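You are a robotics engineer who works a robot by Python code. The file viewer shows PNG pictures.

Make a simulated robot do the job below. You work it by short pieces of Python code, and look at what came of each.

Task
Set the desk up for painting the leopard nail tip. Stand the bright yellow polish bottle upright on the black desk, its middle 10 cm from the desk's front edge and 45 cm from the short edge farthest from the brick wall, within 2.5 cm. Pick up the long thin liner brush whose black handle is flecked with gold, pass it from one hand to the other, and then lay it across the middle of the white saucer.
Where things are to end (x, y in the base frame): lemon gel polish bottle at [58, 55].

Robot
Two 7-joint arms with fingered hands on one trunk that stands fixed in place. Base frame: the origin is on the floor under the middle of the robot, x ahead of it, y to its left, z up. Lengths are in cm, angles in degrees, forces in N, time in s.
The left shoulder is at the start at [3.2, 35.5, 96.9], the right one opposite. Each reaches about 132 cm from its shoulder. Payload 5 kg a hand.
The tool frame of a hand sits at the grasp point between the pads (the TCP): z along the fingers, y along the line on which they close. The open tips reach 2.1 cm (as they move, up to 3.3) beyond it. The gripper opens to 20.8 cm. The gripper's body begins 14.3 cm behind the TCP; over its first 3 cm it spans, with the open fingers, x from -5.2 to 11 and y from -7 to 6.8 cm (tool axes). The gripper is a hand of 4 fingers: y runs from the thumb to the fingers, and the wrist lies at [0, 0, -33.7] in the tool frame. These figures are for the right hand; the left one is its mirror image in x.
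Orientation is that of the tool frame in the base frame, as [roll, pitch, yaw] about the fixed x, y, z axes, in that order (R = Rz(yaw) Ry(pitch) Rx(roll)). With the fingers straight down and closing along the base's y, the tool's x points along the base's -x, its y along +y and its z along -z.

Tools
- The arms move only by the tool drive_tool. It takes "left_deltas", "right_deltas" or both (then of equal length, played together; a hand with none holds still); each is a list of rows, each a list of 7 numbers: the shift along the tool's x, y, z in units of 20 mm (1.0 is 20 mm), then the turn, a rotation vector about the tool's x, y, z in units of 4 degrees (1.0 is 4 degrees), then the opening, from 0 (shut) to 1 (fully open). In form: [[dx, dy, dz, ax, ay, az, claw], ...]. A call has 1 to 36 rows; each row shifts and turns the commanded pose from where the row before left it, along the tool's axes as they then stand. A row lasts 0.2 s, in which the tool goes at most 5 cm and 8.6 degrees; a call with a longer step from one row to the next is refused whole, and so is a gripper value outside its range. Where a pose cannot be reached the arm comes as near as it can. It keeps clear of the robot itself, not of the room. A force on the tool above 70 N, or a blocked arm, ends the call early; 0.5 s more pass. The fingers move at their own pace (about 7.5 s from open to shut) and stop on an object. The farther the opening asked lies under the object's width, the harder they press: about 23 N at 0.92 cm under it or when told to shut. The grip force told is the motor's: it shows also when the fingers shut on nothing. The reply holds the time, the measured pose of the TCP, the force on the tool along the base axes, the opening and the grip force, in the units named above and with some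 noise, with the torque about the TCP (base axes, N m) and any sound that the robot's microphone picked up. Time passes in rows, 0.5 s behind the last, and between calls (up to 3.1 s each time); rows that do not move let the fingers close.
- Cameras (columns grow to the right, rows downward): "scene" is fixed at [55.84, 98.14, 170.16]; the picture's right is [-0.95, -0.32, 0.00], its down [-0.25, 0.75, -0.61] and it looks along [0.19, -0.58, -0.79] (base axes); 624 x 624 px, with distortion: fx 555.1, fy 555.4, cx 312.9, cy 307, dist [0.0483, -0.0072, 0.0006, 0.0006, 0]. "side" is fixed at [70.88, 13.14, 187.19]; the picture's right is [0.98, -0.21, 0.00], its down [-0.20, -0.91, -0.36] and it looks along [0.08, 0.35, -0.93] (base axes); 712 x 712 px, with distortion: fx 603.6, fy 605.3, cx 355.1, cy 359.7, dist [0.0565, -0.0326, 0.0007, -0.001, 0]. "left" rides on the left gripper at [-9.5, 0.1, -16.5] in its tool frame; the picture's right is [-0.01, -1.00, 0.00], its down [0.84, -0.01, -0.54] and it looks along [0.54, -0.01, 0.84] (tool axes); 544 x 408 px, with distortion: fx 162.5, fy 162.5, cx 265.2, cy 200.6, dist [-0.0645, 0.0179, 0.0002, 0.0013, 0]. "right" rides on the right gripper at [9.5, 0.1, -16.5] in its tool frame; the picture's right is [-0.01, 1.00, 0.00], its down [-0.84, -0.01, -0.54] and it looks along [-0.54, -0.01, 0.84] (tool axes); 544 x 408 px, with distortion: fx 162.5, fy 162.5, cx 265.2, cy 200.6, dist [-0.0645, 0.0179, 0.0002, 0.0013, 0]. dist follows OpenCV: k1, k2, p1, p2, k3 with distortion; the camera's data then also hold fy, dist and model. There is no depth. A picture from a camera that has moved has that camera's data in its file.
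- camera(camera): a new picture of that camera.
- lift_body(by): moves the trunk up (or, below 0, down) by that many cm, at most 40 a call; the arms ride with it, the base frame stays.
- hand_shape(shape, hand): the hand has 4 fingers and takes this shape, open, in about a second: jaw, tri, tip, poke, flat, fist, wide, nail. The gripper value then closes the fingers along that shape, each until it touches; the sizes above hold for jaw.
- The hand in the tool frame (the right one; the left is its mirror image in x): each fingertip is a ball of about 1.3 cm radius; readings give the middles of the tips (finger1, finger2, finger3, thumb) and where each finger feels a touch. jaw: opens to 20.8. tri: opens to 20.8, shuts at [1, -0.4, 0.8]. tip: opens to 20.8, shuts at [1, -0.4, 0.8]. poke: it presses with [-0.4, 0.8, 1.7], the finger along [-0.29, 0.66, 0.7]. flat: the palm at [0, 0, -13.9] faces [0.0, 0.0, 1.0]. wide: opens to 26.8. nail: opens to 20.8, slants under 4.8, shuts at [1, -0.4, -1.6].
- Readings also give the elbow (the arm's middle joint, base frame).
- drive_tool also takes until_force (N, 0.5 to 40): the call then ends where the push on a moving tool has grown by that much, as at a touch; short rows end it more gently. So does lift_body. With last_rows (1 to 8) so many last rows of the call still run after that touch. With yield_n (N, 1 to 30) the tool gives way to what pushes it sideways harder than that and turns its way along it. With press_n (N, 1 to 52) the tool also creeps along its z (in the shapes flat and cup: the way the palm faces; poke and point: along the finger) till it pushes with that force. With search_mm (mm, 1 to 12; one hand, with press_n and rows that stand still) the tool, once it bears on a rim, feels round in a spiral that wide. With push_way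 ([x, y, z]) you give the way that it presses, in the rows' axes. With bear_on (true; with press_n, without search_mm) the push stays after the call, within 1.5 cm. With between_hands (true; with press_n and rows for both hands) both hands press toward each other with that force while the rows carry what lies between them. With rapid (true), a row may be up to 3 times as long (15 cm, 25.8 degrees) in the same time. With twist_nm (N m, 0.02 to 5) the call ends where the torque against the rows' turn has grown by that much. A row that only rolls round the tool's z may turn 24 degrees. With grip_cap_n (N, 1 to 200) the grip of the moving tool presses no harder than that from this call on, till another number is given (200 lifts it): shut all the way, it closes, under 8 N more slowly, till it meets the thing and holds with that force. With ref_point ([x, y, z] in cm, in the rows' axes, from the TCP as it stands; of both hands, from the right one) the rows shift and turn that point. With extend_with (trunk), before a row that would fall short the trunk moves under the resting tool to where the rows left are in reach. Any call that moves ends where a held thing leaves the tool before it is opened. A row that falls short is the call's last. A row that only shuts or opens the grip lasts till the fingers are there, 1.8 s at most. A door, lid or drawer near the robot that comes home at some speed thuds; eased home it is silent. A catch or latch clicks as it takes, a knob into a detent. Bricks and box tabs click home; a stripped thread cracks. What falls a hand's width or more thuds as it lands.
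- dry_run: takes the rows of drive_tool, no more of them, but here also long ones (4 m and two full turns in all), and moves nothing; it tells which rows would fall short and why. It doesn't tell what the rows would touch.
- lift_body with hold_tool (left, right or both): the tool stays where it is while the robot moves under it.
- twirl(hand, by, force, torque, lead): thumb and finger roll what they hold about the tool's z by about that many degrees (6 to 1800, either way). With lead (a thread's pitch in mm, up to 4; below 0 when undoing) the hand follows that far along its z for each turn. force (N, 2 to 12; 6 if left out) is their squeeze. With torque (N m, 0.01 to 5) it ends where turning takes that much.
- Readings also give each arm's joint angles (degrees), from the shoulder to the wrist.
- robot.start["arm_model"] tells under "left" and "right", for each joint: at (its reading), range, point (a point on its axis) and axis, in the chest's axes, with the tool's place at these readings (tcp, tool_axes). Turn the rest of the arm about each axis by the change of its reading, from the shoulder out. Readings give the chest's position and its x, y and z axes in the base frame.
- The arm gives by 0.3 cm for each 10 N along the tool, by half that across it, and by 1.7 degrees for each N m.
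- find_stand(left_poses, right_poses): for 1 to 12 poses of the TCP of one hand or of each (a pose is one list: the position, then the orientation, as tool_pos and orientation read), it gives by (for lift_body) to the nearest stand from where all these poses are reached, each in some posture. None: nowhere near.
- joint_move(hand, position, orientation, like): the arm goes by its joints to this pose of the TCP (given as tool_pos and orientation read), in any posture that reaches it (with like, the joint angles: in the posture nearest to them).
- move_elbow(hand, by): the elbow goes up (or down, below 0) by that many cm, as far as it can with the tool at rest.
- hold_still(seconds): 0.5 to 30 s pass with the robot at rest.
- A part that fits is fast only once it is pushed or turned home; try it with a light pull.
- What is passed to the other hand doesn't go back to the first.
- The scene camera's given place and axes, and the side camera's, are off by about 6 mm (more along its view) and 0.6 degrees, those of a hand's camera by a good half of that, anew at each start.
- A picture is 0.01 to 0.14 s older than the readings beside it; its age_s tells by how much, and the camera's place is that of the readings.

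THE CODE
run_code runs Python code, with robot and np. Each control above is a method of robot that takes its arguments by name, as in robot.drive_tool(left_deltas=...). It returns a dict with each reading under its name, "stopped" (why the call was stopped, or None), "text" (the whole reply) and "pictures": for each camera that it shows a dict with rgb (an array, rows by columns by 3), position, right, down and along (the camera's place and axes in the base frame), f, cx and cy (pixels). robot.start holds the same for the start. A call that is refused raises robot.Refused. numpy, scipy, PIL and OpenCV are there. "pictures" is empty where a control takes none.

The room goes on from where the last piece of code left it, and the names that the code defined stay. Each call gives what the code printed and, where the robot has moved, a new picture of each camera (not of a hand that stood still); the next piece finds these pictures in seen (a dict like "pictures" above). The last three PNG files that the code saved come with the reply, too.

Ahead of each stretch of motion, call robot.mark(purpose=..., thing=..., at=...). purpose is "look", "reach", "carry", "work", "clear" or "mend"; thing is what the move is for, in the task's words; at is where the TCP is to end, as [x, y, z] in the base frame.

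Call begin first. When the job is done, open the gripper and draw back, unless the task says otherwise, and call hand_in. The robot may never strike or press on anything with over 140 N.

Request:
begin()

```text
The code runs in /workdir/runs/start0.
time_s: 0.0
left_tool_pos: [53.96, 60.87, 118.89]
left_orientation: [-180.0, -0.1, -151.4]
left_wrist_force: [-0.6, 0.2, 0.1]
left_moment: [-0.02, 0.01, -0.02]
left_opening: 20.78
left_grasp_force: 0.0
left_shape: jaw
left_fingertips: [[-2.85, 11.77, 0.8], [2.82, 11.7, 0.88], [2.93, -11.67, 0.83], [-2.92, -11.64, 0.78]]
left_joint angles: [-2.7, 138.8, 24.5, 81.0, -41.8, 107.4, -48.9]
left_elbow: [10.61, 67.96, 135.82]
right_tool_pos: [67.56, -0.04, 114.52]
right_orientation: [-180.0, 0.0, -151.3]
right_wrist_force: [-0.2, -0.1, 0.9]
right_moment: [-0.01, -0.03, 0.03]
right_opening: 20.79
right_grasp_force: 0.1
right_shape: jaw
right_fingertips: [[2.92, 11.55, 0.86], [-2.82, 11.6, 0.98], [-2.88, -11.67, 0.88], [2.9, -11.67, 0.81]]
right_joint angles: [127.9, 3.9, -83.0, 57.4, -63.2, 115.2, 123.2]
right_elbow: [44.82, -35.12, 126.65]
trunk travel left (down, up): [-34.8, 27.3]
chest position: [1.17, -0.02, 96.86]
chest axes: [[0.9988, 0.0, -0.0491], [0.0, 1.0, 0.0], [0.0491, 0.0, 0.9988]]
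at 0 s; pictures: scene, right, left, side
```

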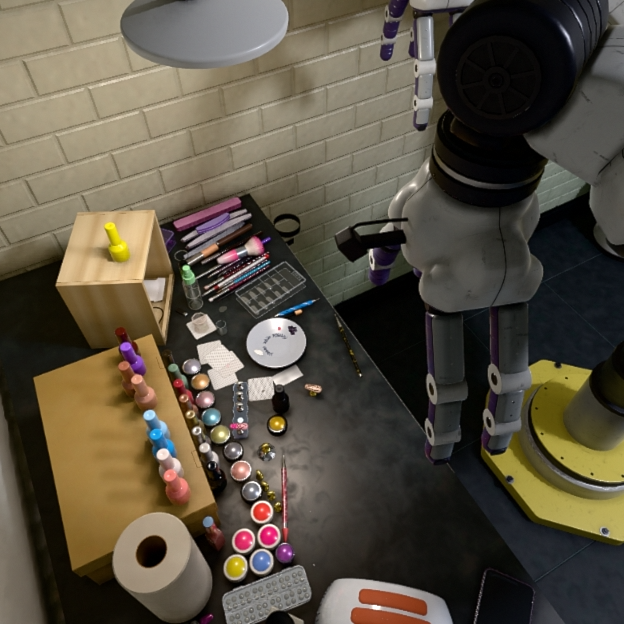

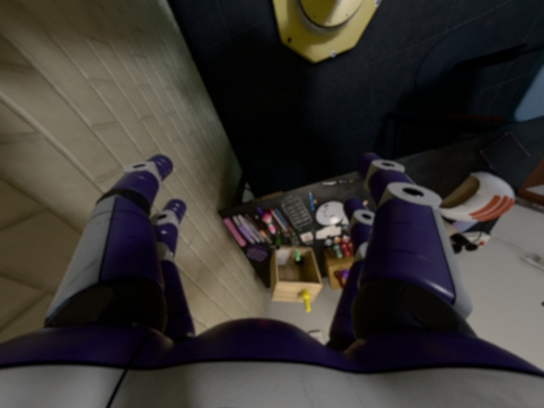

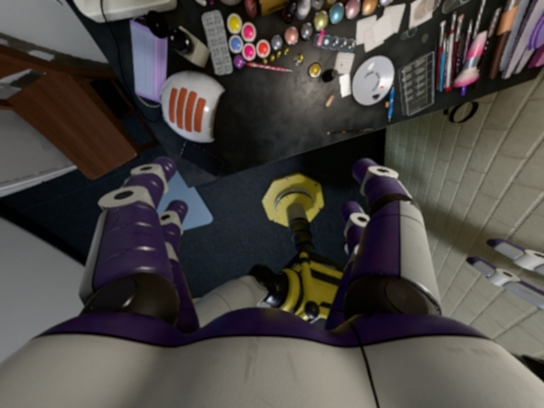

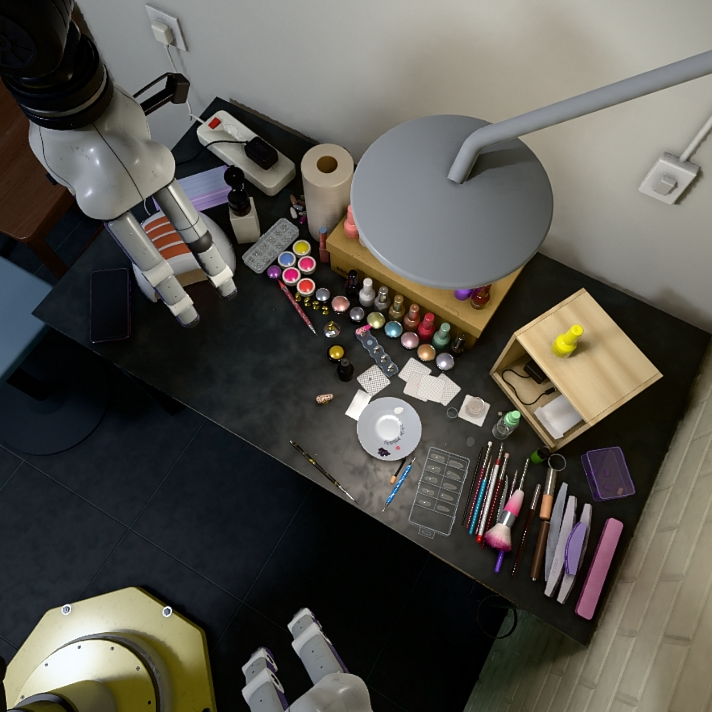

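```python
import cv2, json
from PIL import Image
from scipy.spatial.transform import Rotation as Rot
S=robot.start
print(S.keys())
P=S['pictures']
for k,v in P.items():
    print(k,{a:(b if a!='rgb' else b.shape) for a,b in v.items()})
print(S['arm_model'])
def crop(p,box,scale,name):
    im=Image.fromarray(p['rgb']).crop(box)
    im=im.resize((int(im.width*scale),int(im.height*scale)),Image.BICUBIC)
    im.save(name)
crop(P['side'],(270,340,490,560),5,'a.png')
crop(P['scene'],(220,270,400,450),6,'b.png')
crop(P['side'],(470,260,690,480),5,'c.png')
```

```text
dict_keys(['stopped', 'text', 'time_s', 'left_tool_pos', 'left_orientation', 'left_wrist_force', 'left_moment', 'left_opening', 'left_grasp_force', 'left_shape', 'left_fingertips', 'left_joint angles', 'left_elbow', 'right_tool_pos', 'right_orientation', 'right_wrist_force', 'right_moment', 'right_opening', 'right_grasp_force', 'right_shape', 'right_fingertips', 'right_joint angles', 'right_elbow', 'trunk travel left (down, up)', 'chest position', 'chest axes', 'pictures', 'arm_model'])
scene {'position': array([ 55.84,  98.14, 170.16]), 'right': array([-0.9486, -0.3164,  0.    ]), 'down': array([-0.2501,  0.7499, -0.6124]), 'along': array([ 0.1937, -0.5809, -0.7905]), 'f': 555.1, 'cx': 312.9, 'cy': 307.0, 'fy': 555.4, 'dist': array([ 0.0483, -0.0072,  0.0006,  0.0006,  0.    ]), 'model': 'radial', 'age_s': 0.083, 'rgb': (624, 624, 3)}
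right {'position': array([ 59.21,  -4.53, 131.04]), 'right': array([-4.656e-01,  8.851e-01, -8.000e-04]), 'down': array([0.7457, 0.3927, 0.5383]), 'along': array([ 0.4768,  0.2501, -0.8427]), 'f': 162.5, 'cx': 265.2, 'cy': 200.6, 'fy': 162.5, 'dist': array([-0.0645,  0.0179,  0.0002,  0.0013,  0.    ]), 'model': 'radial', 'age_s': 0.017, 'rgb': (408, 544, 3)}
left {'position': array([ 62.27,  65.48, 135.3 ]), 'right': array([ 4.915e-01, -8.709e-01,  5.000e-04]), 'down': array([-0.7342, -0.414 ,  0.538 ]), 'along': array([-0.4683, -0.2647, -0.843 ]), 'f': 162.5, 'cx': 265.2, 'cy': 200.6, 'fy': 162.5, 'dist': array([-0.0645,  0.0179,  0.0002,  0.0013,  0.    ]), 'model': 'radial', 'age_s': 0.041, 'rgb': (408, 544, 3)}
side {'position': array([ 70.88,  13.14, 187.19]), 'right': array([ 0.9768, -0.2143,  0.    ]), 'down': array([-0.2002, -0.9123, -0.3574]), 'along': array([ 0.0766,  0.3491, -0.934 ]), 'f': 603.6, 'cx': 355.1, 'cy': 359.7, 'fy': 605.3, 'dist': array([ 0.0565, -0.0326,  0.0007, -0.001 ,  0.    ]), 'model': 'radial', 'age_s': 0.09, 'rgb': (712, 712, 3)}
{'left': {'at': [-2.7, 138.8, 24.55, 81.04, -41.84, 107.4, -48.94], 'range': [[-66.0, 170.0], [-23.0, 147.0], [-147.0, 147.0], [2.0, 144.0], [-164.0, 164.0], [-115.0, 115.0], [-172.0, 172.0]], 'point': [[2.0, 26.86, 0.0], [2.0, 35.53, 0.0], [2.54, 45.6, 11.49], [7.23, 67.94, 39.16], [20.62, 67.44, 46.97], [49.91, 60.84, 57.99], [50.18, 60.84, 52.5]], 'axis': [[0.0, -1.0, 0.0], [0.9989, 0.0, -0.0471], [-0.0354, -0.6587, -0.7515], [0.3867, 0.6844, -0.6181], [-0.9158, 0.2062, -0.3447], [0.2158, 0.9764, 0.0108], [-0.0493, -0.0002, 0.9988]], 'slides': [False, False, False, False, False, False, False], 'tcp': [51.57, 60.85, 24.32], 'tool_axes': [[-0.877, -0.4784, -0.0434], [-0.4779, 0.8781, -0.0235], [0.0493, 0.0002,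 -0.9988]]}, 'right': {'at': [127.9, 3.9, -83.03, 57.4, -63.16, 115.16, 123.2], 'range': [[-66.0, 170.0], [-23.0, 147.0], [-147.0, 147.0], [2.0, 144.0], [-164.0, 164.0], [-115.0, 115.0], [-172.0, 172.0]], 'point': [[2.0, -26.86, 0.0], [2.0, -35.53, 0.0], [14.04, -36.57, 9.37], [42.04, -35.31, 31.74], [50.67, -25.5, 40.1], [63.66, 0.01, 54.35], [63.93, 0.01, 48.86]], 'axis': [[0.0, -1.0, 0.0], [0.6143, 0.0, -0.7891], [0.7873, -0.068, 0.6129], [-0.6162, -0.1211, 0.7782], [0.4062, 0.7977, 0.4458], [-0.8803, 0.4725, -0.0433], [0.0492, 0.0001, -0.9988]], 'slides': [False, False, False, False, False, False, False], 'tcp': [65.32, 0.02, 20.68], 'tool_axes': [[-0.8769, -0.4787, -0.0432], [-0.4781, 0.878, -0.0235], [0.0492, 0.0001, -0.9988]]}}
at 0 s; pictures: a.png, b.png, c.png
```

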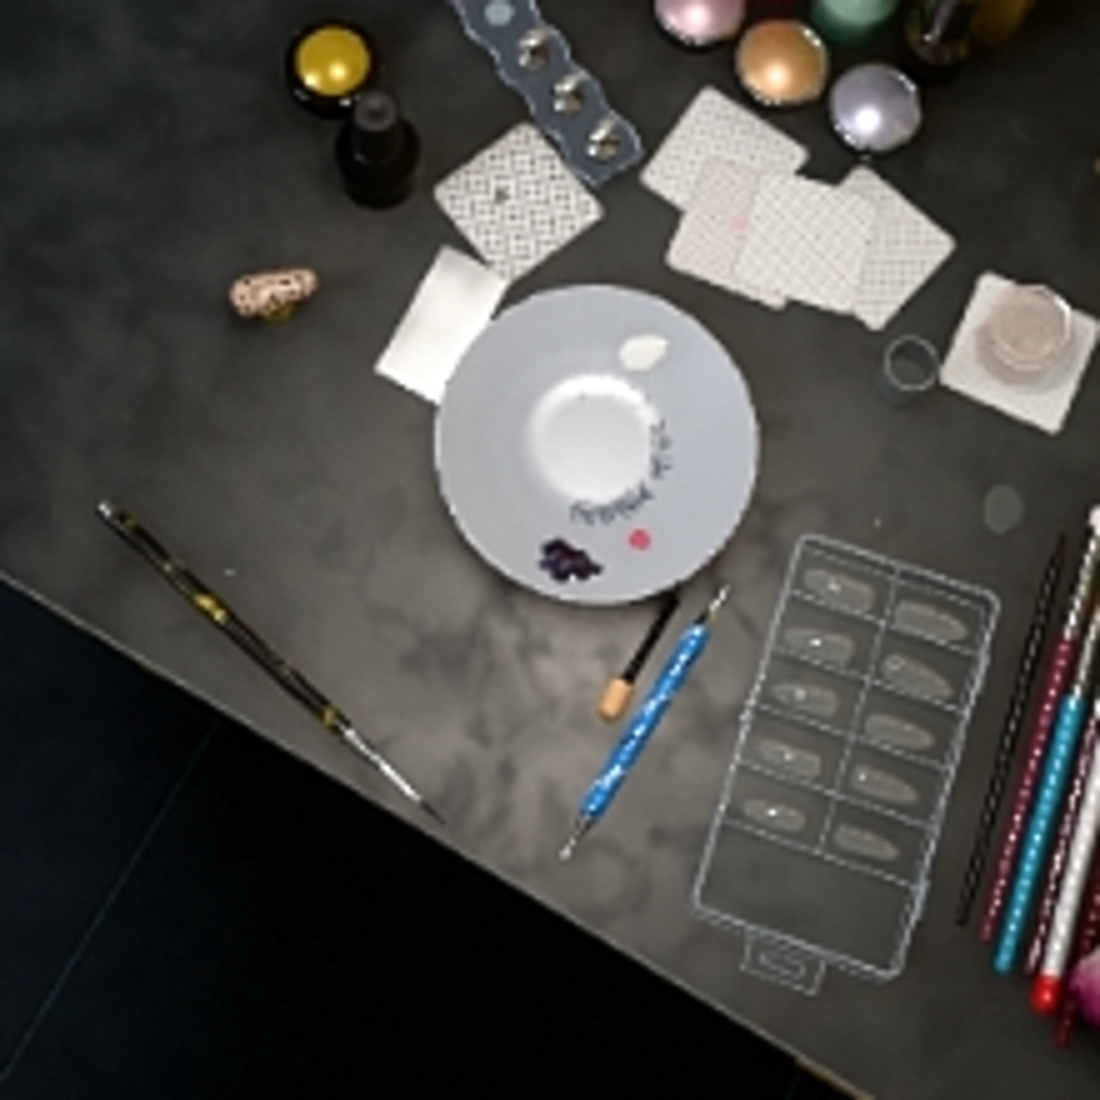

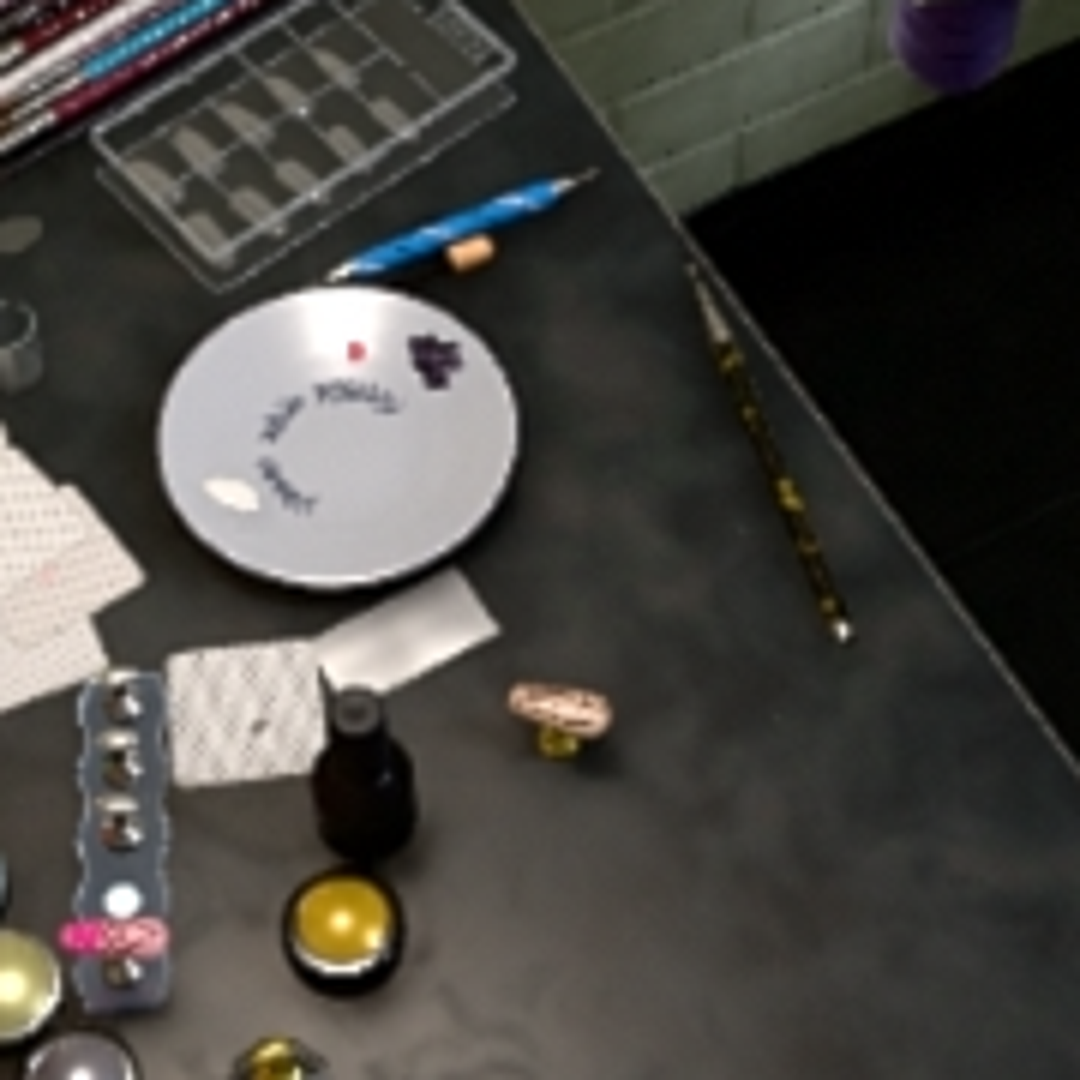

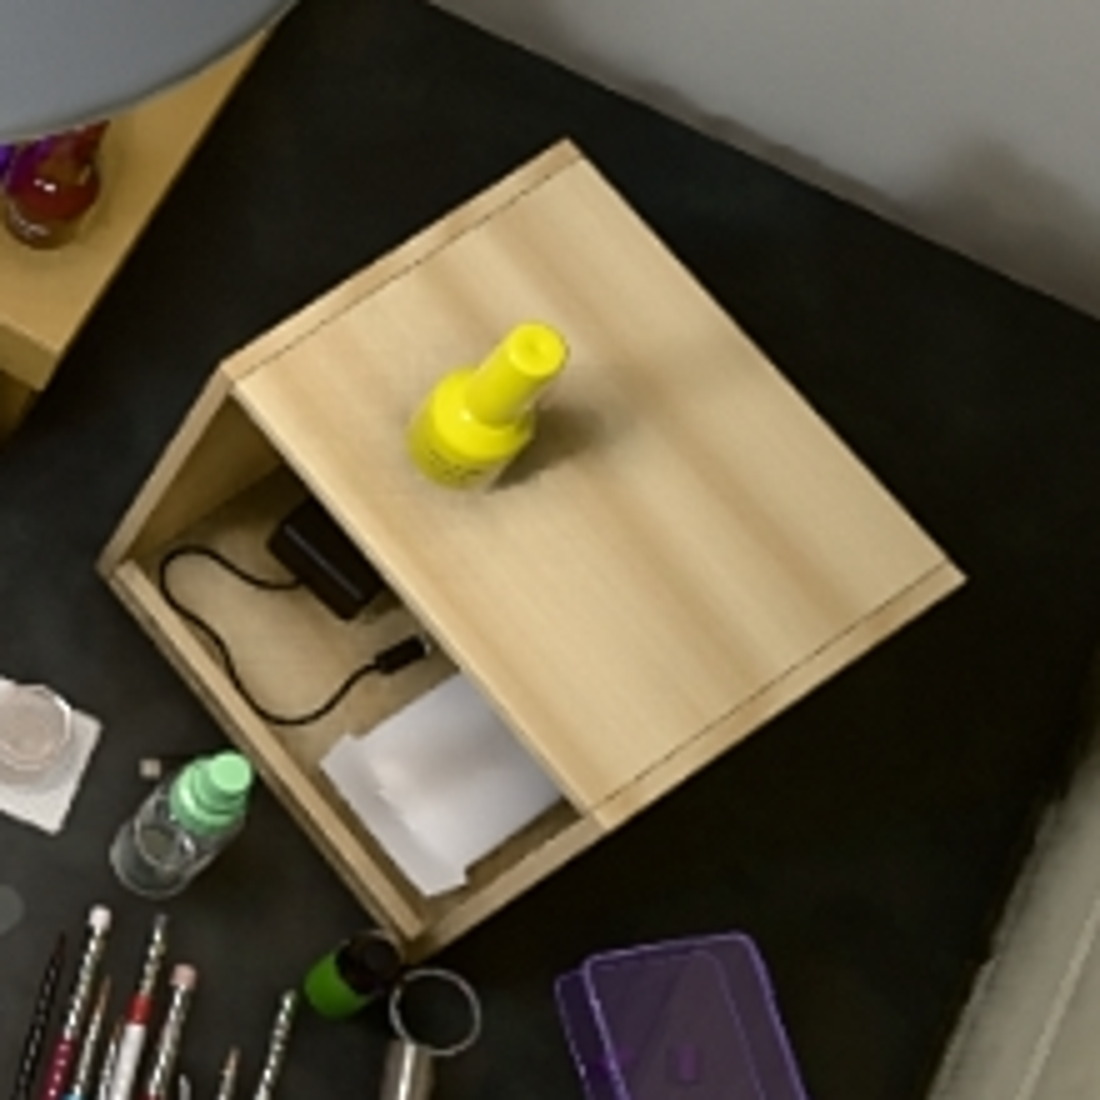

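```python
def K_(p): return np.array([[p['f'],0,p['cx']],[0,p['fy'],p['cy']],[0,0,1]])
def Rc(p): return np.array([p['right'],p['down'],p['along']]).T
def ray(p,uv):
    n=cv2.undistortPointsIter(np.array([[uv]],float),K_(p),np.array(p['dist']),None,None,(3,100,1e-9))[0,0]
    d=Rc(p)@np.array([n[0],n[1],1.]);return np.array(p['position'],float),d/np.linalg.norm(d)
def proj(p,X):
    X=np.atleast_2d(np.array(X,float))
    Xc=(X-p['position'])@Rc(p)
    uv,_=cv2.projectPoints(Xc,np.zeros(3),np.zeros(3),K_(p),np.array(p['dist']))
    return uv[:,0]
def onz(p,uv,z):
    o,d=ray(p,uv);return o+d*(z-o[2])/d[2]
def tri(*obs):
    A=np.zeros((3,3));b=np.zeros(3);rs=[]
    for p,uv in obs:
        o,d=ray(p,uv);M=np.eye(3)-np.outer(d,d);A+=M;b+=M@o;rs.append((o,M))
    X=np.linalg.solve(A,b)
    return X,[float(np.linalg.norm(M@(X-o)).round(2)) for o,M in rs]
def c2(box,s,x,y): return (box[0]+(x+.5)/s-.5,box[1]+(y+.5)/s-.5)
np.set_printoptions(precision=2,suppress=True)
sd=P['side'];sc=P['scene']
A=lambda x,y:c2((270,340),5,x,y);B=lambda x,y:c2((220,270),6,x,y);C=lambda x,y:c2((470,260),5,x,y)
pts={'brush end':(A(104,508),B(843,633)),'ferrule start':(A(347,733),B(723,338)),'gold':(A(210,607),B(789,494)),'brush tip':(A(443,823),B(690,262)),
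'red dot':(A(640,540),B(356,351)),'saucer c':(A(597,444),B(339,435)),'blk cap':(A(376,108),B(358,708)),'dot tip':(A(566,852),B(594,173)),'orange':(A(616,698),B(471,253)),
'paper':(A(376,369),B(499,630)),'cream':(A(644,352),B(231,494)),'purple':(A(568,560),B(436,359))}
for k,(a,b) in pts.items(): print(k,*tri((sd,a),(sc,b)))
crop(sc,(40,190,220,370),6,'a.png')
crop(P['right'],(200,150,400,330),5,'b.png')
crop(P['left'],(200,0,460,190),4,'c.png')
```

```text
brush end [64.77 41.58 75.32] [0.13, 0.13]
ferrule start [71.96 31.42 75.35] [0.09, 0.09]
gold [67.94 37.02 75.47] [0.11, 0.11]
brush tip [74.52 27.66 74.03] [0.14, 0.14]
red dot [84.07 36.03 75.35] [0.0, 0.0]
saucer c [83.27 39.83 75.83] [0.03, 0.03]
blk cap [77.51 52.63 81.82] [0.07, 0.07]
dot tip [78.74 25.6  75.05] [0.02, 0.02]
orange [81.78 30.55 75.13] [0.04, 0.04]
paper [75.77 44.78 74.79] [0.02, 0.02]
cream [85.94 43.03 75.52] [0.01, 0.01]
purple [81.19 35.77 75.81] [0.02, 0.02]
at 0 s; pictures: a.png, b.png, c.png
```

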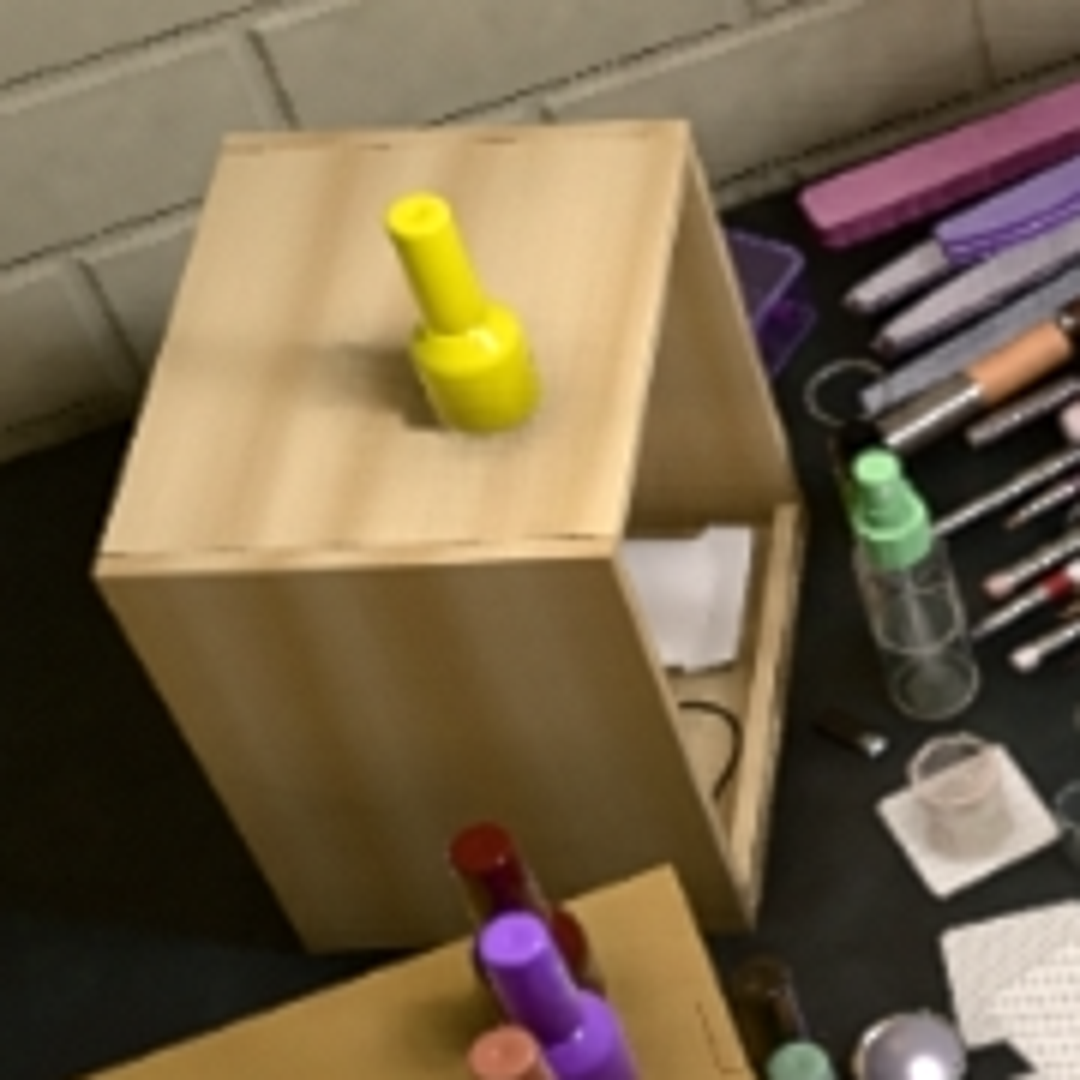

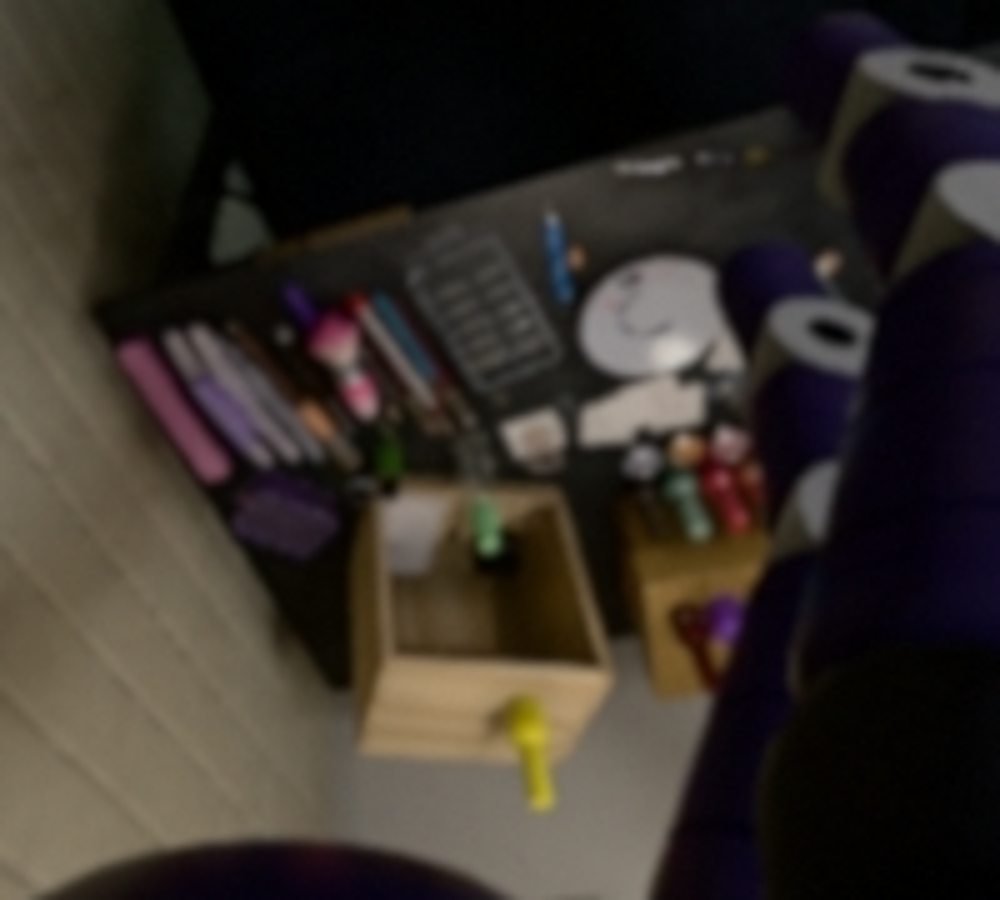

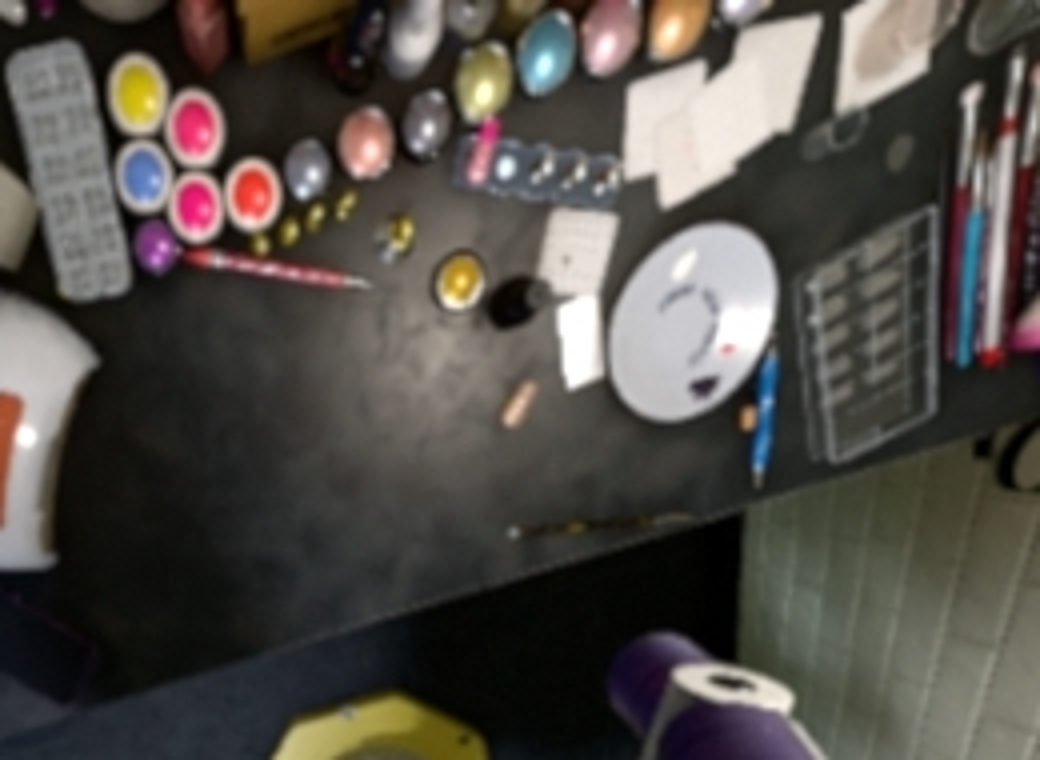

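```python
D=lambda x,y:c2((40,190),6,x,y);E=lambda x,y:c2((200,150),5,x,y);F=lambda x,y:c2((200,0),4,x,y)
rc=P['right'];lc=P['left']
print('cap top',*tri((sd,C(538,349)),(sc,D(418,215))), tri((sd,C(538,349)),(sc,D(418,215)),(rc,E(541,803))))
for n,a,b in [('box fl',C(222,364),D(615,556)),('box bl',C(568,139),D(95,574)),('box br',C(967,577),D(224,134)),('box fr',C(605,830),D(689,120)),('box fl bot',C(97,567),D(750,930)),('spray',C(229,773),D(876,468))]:
    print(n,*tri((sd,a),(sc,b)))
print('neck',*tri((sd,C(496,398)),(sc,D(456,312))))
print('base',*tri((sd,C(457,441)),(sc,D(485,388))))
print('left cam', tri((sd,A(104,508)),(sc,B(843,633)),(lc,F(514,532))), tri((sd,A(640,540)),(sc,B(356,351)),(lc,F(728,349))))
print(onz(lc,F(514,532),75.3),onz(lc,F(728,349),75.35))
for uv in [(33,313),(217,97),(588,645),(270,455),(444,559)]: print('desk',onz(sd,uv,75))
for uv in [(248,194),(400,399),(560,615)]: print('desk sc',onz(sc,uv,75))
crop(sd,(330,30,712,310),3,'a.png')
crop(sc,(90,0,330,100),4,'b.png')
crop(sd,(0,80,360,440),3,'c.png')
```

```text
cap top [111.86  42.39 102.23] [0.17, 0.17] (array([112.07,  42.23, 102.22]), [0.23, 0.32, 0.4])
box fl [105.24  46.81  94.43] [0.2, 0.2]
box bl [119.23  52.25  94.47] [0.2, 0.2]
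box br [126.32  34.59  94.31] [0.16, 0.16]
box fr [112.18  29.12  94.32] [0.08, 0.08]
box fl bot [105.33  46.83  74.48] [0.07, 0.07]
spray [103.96  35.12  86.32] [0.03, 0.03]
neck [111.89  42.42  98.29] [0.18, 0.18]
base [111.83  42.41  94.93] [0.06, 0.06]
left cam (array([64.65, 41.52, 75.42]), [0.01, 0.26, 0.26]) (array([83.91, 35.93, 75.37]), [0.18, 0.19, 0.37])
[64.43 41.33 75.3 ] [83.6  35.74 75.35]
desk [18.7  78.88 75.  ]
desk [ 62.51 126.57  75.  ]
desk [107.11  -2.71  75.  ]
desk [60.45 39.89 75.  ]
desk [87.34 15.22 75.  ]
desk sc [106.58  -1.32  75.  ]
desk sc [56.27 44.08 75.  ]
desk sc [25.79 71.68 75.  ]
at 0 s; pictures: a.png, b.png, c.png
```

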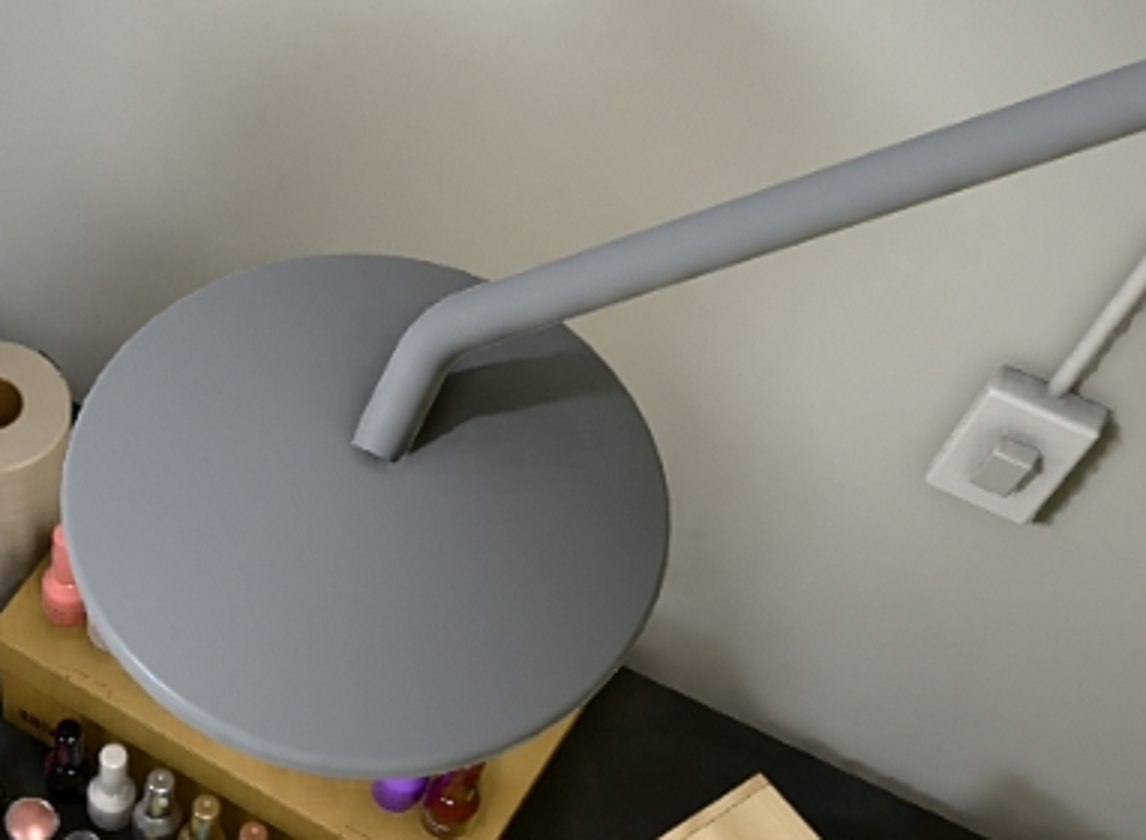

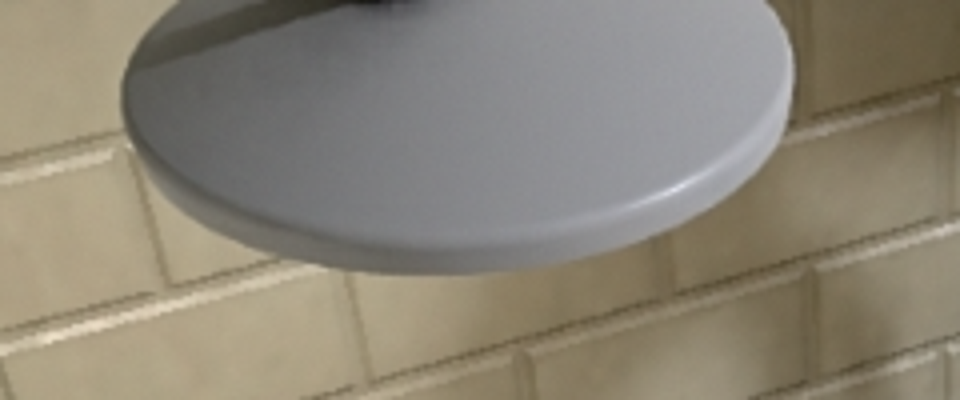

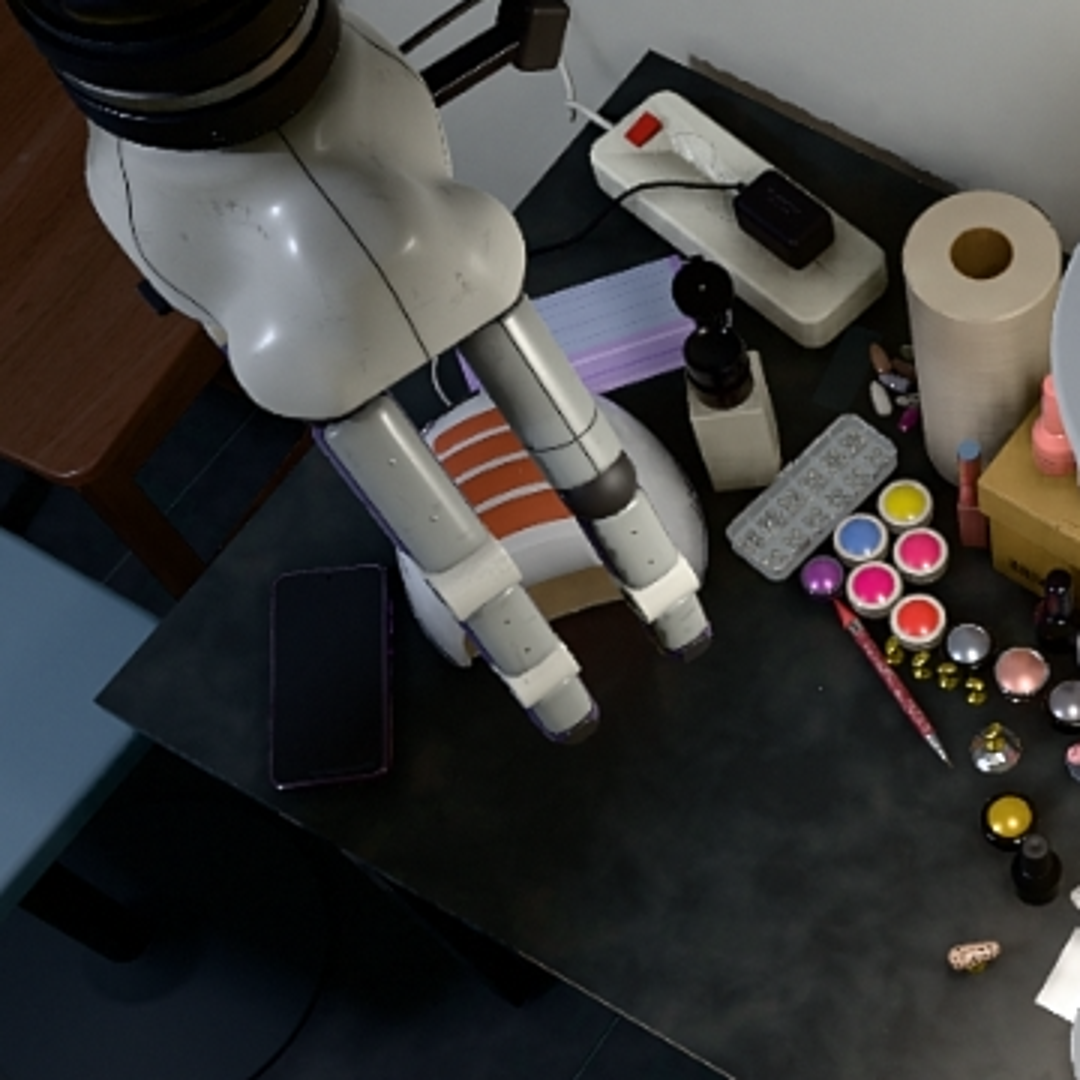

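```python
from scipy.optimize import least_squares
G=lambda x,y:c2((330,30),3,x,y);H=lambda x,y:c2((90,0),4,x,y)
ps=[G(62,505),G(350,253),G(670,520),G(370,778),G(150,700),G(590,695),G(130,350),G(600,360)]
pc=[H(122,95),H(795,70),H(450,262),H(250,218),H(680,205),H(160,15),H(770,5)]
def res(v):
    return [np.linalg.norm(onz(sd,u,v[2])[:2]-v[:2])-v[3] for u in ps]+[np.linalg.norm(onz(sc,u,v[2])[:2]-v[:2])-v[3] for u in pc]
r=least_squares(res,[88,50,130,10]);print(r.x,r.fun)
lamp=r.x
for z in range(130,150,2): print(z,onz(sd,G(380,448),z),onz(sd,G(445,325),z),onz(sd,G(1140,98),z))
print(proj(rc,lamp[:3]),proj(lc,lamp[:3]))
crop(rc,(0,0,544,408),2,'a.png');crop(lc,(0,0,544,408),2,'b.png');crop(sc,(300,0,624,480),2.4,'c.png')
```

```text
[ 86.28  43.58 141.48   9.09] [-0.15  0.31  0.08  0.05  0.12 -0.1  -0.2   0.17 -0.27 -0.12  0.39 -0.45
  0.1   0.05  0.01]
130 [ 91.54  53.5  130.  ] [ 95.55  58.48 130.  ] [126.17  63.1  130.  ]
132 [ 90.82  52.09 132.  ] [ 94.69  56.89 132.  ] [124.24  61.36 132.  ]
134 [ 90.1   50.68 134.  ] [ 93.83  55.3  134.  ] [122.3   59.61 134.  ]
136 [ 89.38  49.27 136.  ] [ 92.96  53.72 136.  ] [120.37  57.86 136.  ]
138 [ 88.65  47.86 138.  ] [ 92.1   52.13 138.  ] [118.44  56.11 138.  ]
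140 [ 87.93  46.45 140.  ] [ 91.24  50.55 140.  ] [116.5   54.37 140.  ]
142 [ 87.21  45.04 142.  ] [ 90.37  48.96 142.  ] [114.57  52.62 142.  ]
144 [ 86.49  43.62 144.  ] [ 89.51  47.38 144.  ] [112.64  50.87 144.  ]
146 [ 85.76  42.21 146.  ] [ 88.65  45.79 146.  ] [110.7   49.12 146.  ]
148 [ 85.04  40.8  148.  ] [ 87.79  44.21 148.  ] [108.77  47.38 148.  ]
[[1022.53 1327.07]] [[-566.86  342.18]]
at 0 s; pictures: a.png, b.png, c.png
```

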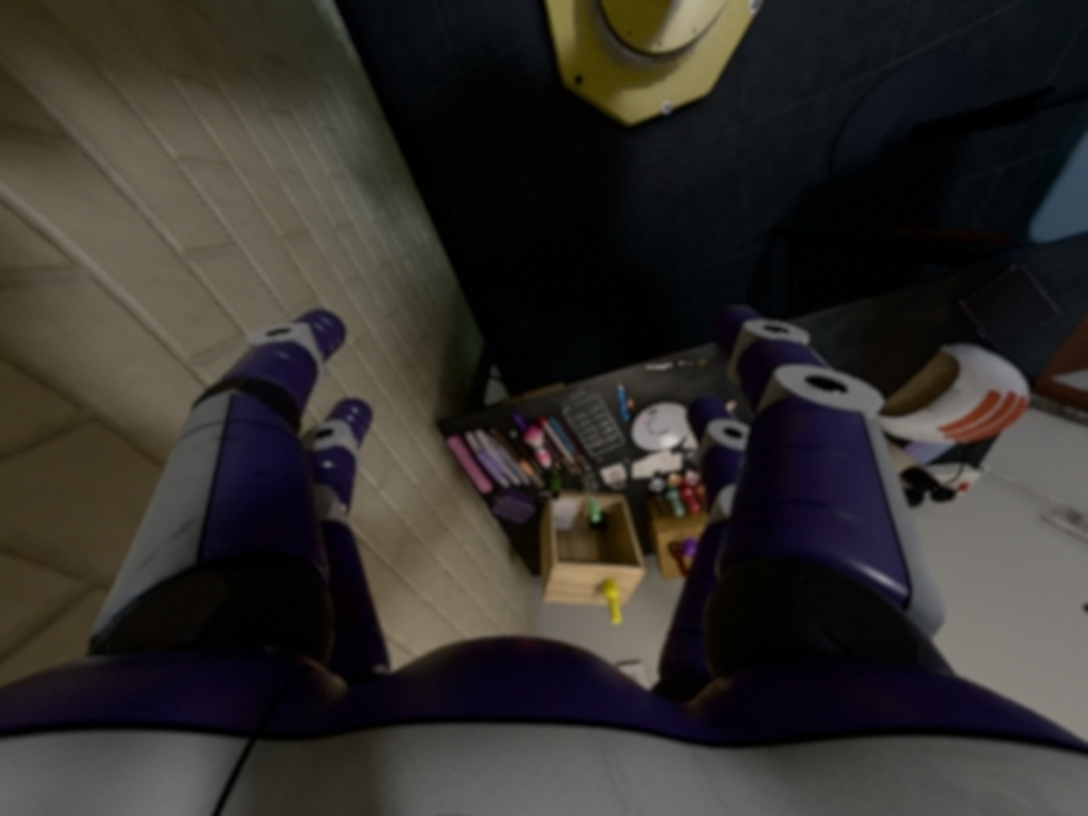

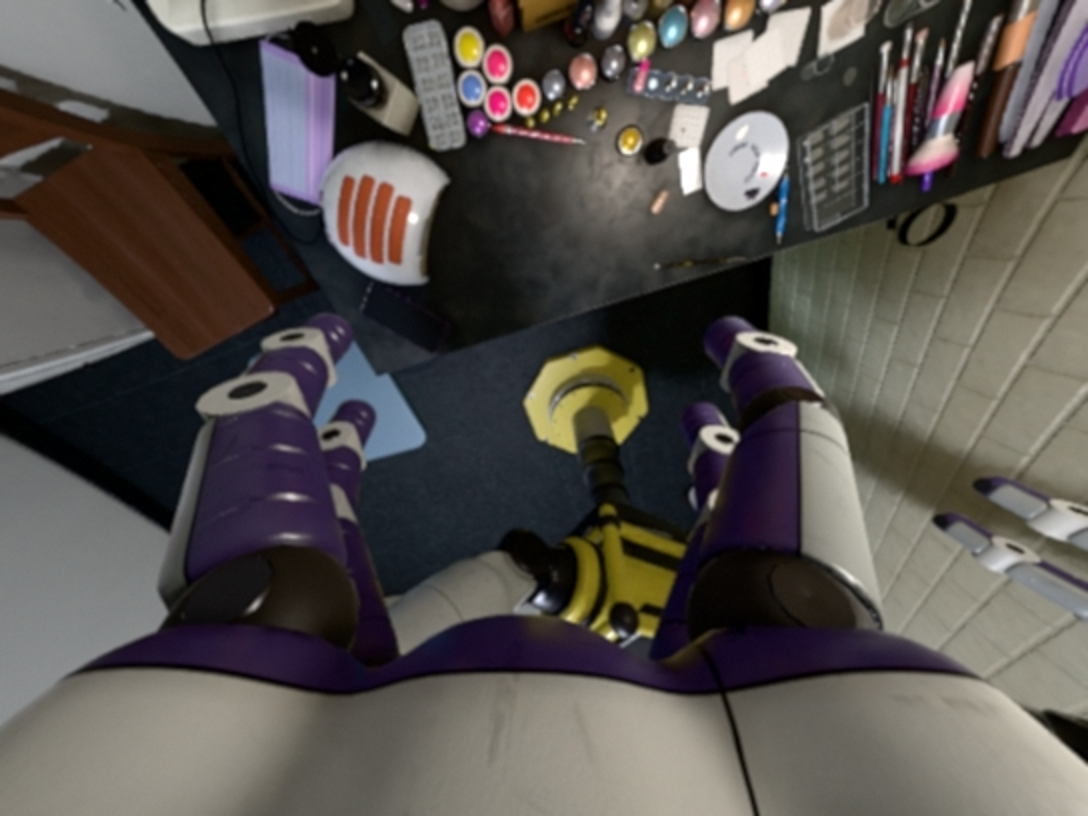

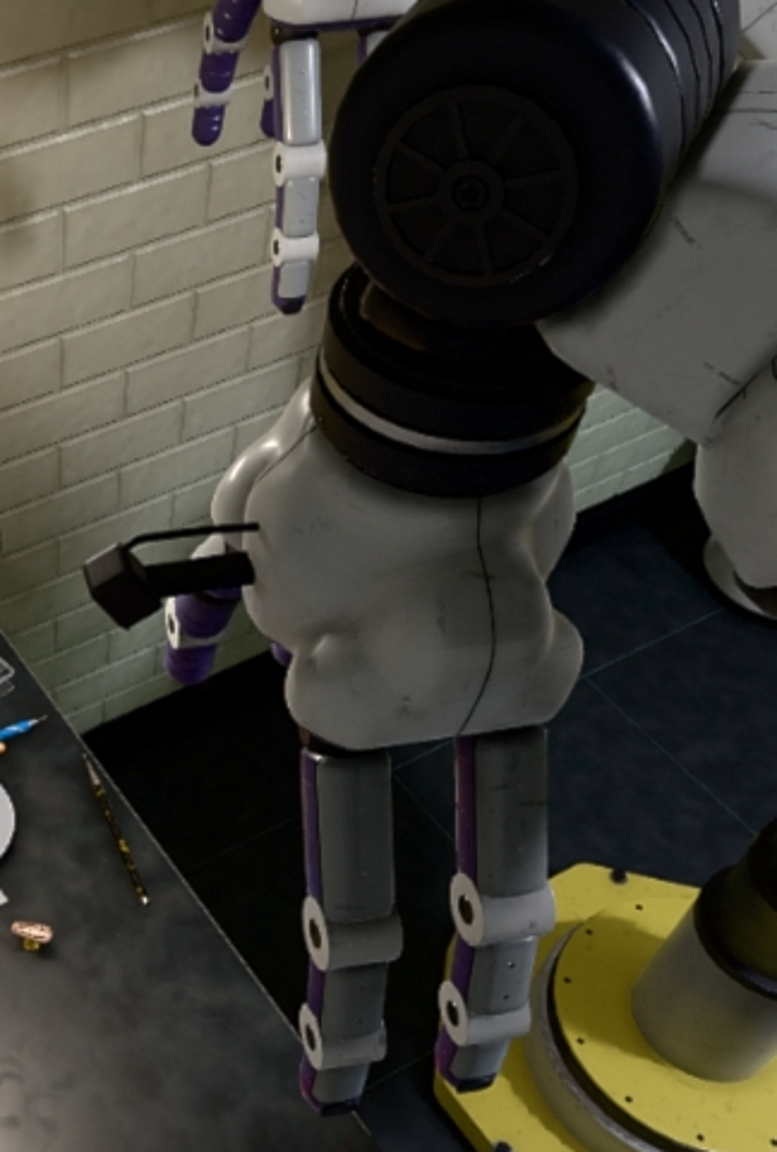

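```python
from scipy.spatial.transform import Slerp
from scipy.interpolate import PchipInterpolator, CubicSpline
AM=S['arm_model']
last=S
def pose(r,h): return np.array(r[h+'_tool_pos'],float),Rot.from_euler('xyz',r[h+'_orientation'],degrees=True).as_matrix()
def eul(R): return Rot.from_matrix(R).as_euler('xyz',degrees=True)
def fk(h,q,r=None):
    r=r or last
    m=AM[h];Cp=np.array(r['chest position']);Cr=np.array(r['chest axes']).T
    R=np.eye(3);t=np.zeros(3);pts=[]
    for i in range(7):
        p=np.array(m['point'][i]);a=np.array(m['axis'][i]);a/=np.linalg.norm(a)
        pts.append(R@p+t)
        Ri=Rot.from_rotvec(a*np.radians(q[i]-m['at'][i])).as_matrix()
        t=R@(p-Ri@p)+t;R=R@Ri
    tcp=R@np.array(m['tcp'])+t;Rt=R@np.array(m['tool_axes']).T
    return Cr@tcp+Cp,Cr@Rt,np.array(pts)@Cr.T+Cp
def ik(h,p,R,q0,w=0.003,r=None):
    rg=np.array(AM[h]['range'])
    def f(q):
        a,b,_=fk(h,q,r);return np.r_[a-p,30*Rot.from_matrix(b@R.T).as_rotvec(),w*(q-q0)]
    s=least_squares(f,np.clip(q0,rg[:,0]+.01,rg[:,1]-.01),bounds=(rg[:,0],rg[:,1]))
    return s.x,np.linalg.norm(s.fun[:6])
for h in ['left','right']:
    a,b,c=fk(h,S[h+'_joint angles']);print(a,eul(b),c[3],c[5])
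Rdown=np.array([[-1,0,0],[0,1,0],[0,0,-1.]]).T
def Rt(yaw,tilt=0,roll=0):
    # fingers down, leaned by tilt toward heading yaw, then rolled about own z
    return Rot.from_euler('z',yaw,degrees=True).as_matrix()@Rot.from_euler('y',-tilt,degrees=True).as_matrix()@Rdown@Rot.from_euler('z',roll,degrees=True).as_matrix()
def delta(p0,R0,p1,R1,g):
    return [float(x) for x in np.r_[R0.T@(p1-p0)/2,np.degrees(Rot.from_matrix(R0.T@R1).as_rotvec())/4,g]]
def dry(h,poses,r=None):
    p0,R0=pose(r or last,h);rows=[]
    for p,R in poses:
        p=np.array(p,float);rows.append(delta(p0,R0,p,R,1));p0,R0=p,R
    return robot.dry_run(**{h+'_deltas':rows})
d=dry('left',[((100,43,112),Rt(5,45)),((112,42.4,98),Rt(5,45)),((105,42.4,108),Rt(5,45)),((58,55,95),Rt(-20,45)),((58,55,79),Rt(-20,45))]);print(d)
yb=np.degrees(np.arctan2(31.42-41.58,71.96-64.77));print(yb)
for yaw in (yb,yb+180):
  for p in [(71,33),(66.5,39.1)]:
    print(yaw,p,dry('right',[((*p,90),Rt(yaw)),((*p,75),Rt(yaw))])['text'])
    print(robot.find_stand(right_poses=[[*p,75,*eul(Rt(yaw))]])['text'])
    print(ik('right',np.array((*p,75)),Rt(yaw),np.array(S['right_joint angles'])))
```

```text
[ 53.87  60.85 118.61] [-179.97   -0.02 -151.32] [ 10.32  67.92 135.62] [ 53.88  60.87 152.32]
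[ 67.42  -0.02 114.33] [-179.97    0.01 -151.4 ] [ 44.72 -35.33 126.5 ] [ 67.41  -0.01 148.04]
{'stopped': None, 'text': 'left hand would fall short: row 2, 3 (row 2: joint 1, 2 at its end (1 is at the shoulder); short by 2.9 cm and 0.0 degrees; another posture of the arm reaches the last pose; with extend_with the robot looks for a place from which the rows are in reach)\nleft fingertips at the last pose, as now bent (base frame): [[64.5, 65.1, 80.4], [60.7, 66.5, 76.3], [52.7, 44.5, 76.3], [56.5, 43.1, 80.4]]', 'left hand would fall short': 'row 2, 3 (row 2: joint 1, 2 at its end (1 is at the shoulder); short by 2.9 cm and 0.0 degrees; another posture of the arm reaches the last pose; with extend_with the robot looks for a place from which the rows are in reach)', 'left fingertips at the last pose, as now bent (base frame)': [[64.5, 65.1, 80.4], [60.7, 66.5, 76.3], [52.7, 44.5, 76.3], [56.5, 43.1, 80.4]], 'pictures': {}}
-54.71382910452048
-54.71382910452048 (71, 33) right hand would fall short: row 1, 2 (row 1: the arm would meet the robot's body; short by 18.6 cm and 37.0 degrees; no clear posture reaches the last pose from here; it does with the tool turned by [30.0, -5.0, 0.0] degrees about the base axes; with extend_with the robot looks for a place from which the rows are in reach)
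right fingertips at the last pose, as now bent (base frame): [[78.8, 42.1, 74.1], [82.1, 37.4, 74.1], [63.2, 24.0, 74.1], [59.8, 28.7, 74.2]]
by: None
(array([ 131.9 ,  -23.  , -144.46,   61.89,    0.5 ,   56.17,  172.  ]), np.float64(11.97719388544287))
-54.71382910452048 (66.5, 39.1) right hand would fall short: row 1, 2 (row 1: the arm would meet the robot's body; short by 24.3 cm and 44.0 degrees; no clear posture reaches the last pose from here; it does with the tool turned by [30.0, -5.0, 0.0] degrees about the base axes; with extend_with the robot looks for a place from which the rows are in reach)
right fingertips at the last pose, as now bent (base frame): [[74.3, 48.2, 74.1], [77.7, 43.5, 74.1], [58.7, 30.1, 74.1], [55.3, 34.8, 74.2]]
by: None
(array([ 133.3 ,  -23.  , -140.35,   66.41,    2.3 ,   50.54,  172.  ]), np.float64(14.807706613616215))
125.28617089547953 (71, 33) right hand would fall short: row 1, 2 (row 1: the arm would meet the robot's body; short by 18.4 cm and 43.0 degrees; no clear posture reaches the last pose from here; it does with the tool turned by [15.0, -3.0, 0.0] degrees about the base axes; with extend_with the robot looks for a place from which the rows are in reach)
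right fingertips at the last pose, as now bent (base frame): [[63.2, 24.0, 74.1], [59.8, 28.7, 74.1], [78.8, 42.1, 74.1], [82.2, 37.4, 74.2]]
by: None
(array([102.9 , -23.  , -90.  ,  44.11, -80.98,  90.36,  32.13]), np.float64(2.4887208231198414))
125.28617089547953 (66.5, 39.1) right hand would fall short: row 1, 2 (row 1: the arm would meet the robot's body; short by 23.9 cm and 50.0 degrees; no clear posture reaches the last pose from here; it does with the tool turned by [30.0, -5.0, 0.0] degrees about the base axes; with extend_with the robot looks for a place from which the rows are in reach)
right fingertips at the last pose, as now bent (base frame): [[58.7, 30.1, 74.1], [55.4, 34.8, 74.1], [74.3, 48.2, 74.1], [77.7, 43.5, 74.2]]
by: None
(array([103.51, -23.  , -89.99,  51.2 , -80.27,  85.78,  39.19]), np.float64(5.011686932938063))
at 0 s; pictures: scene, side
```

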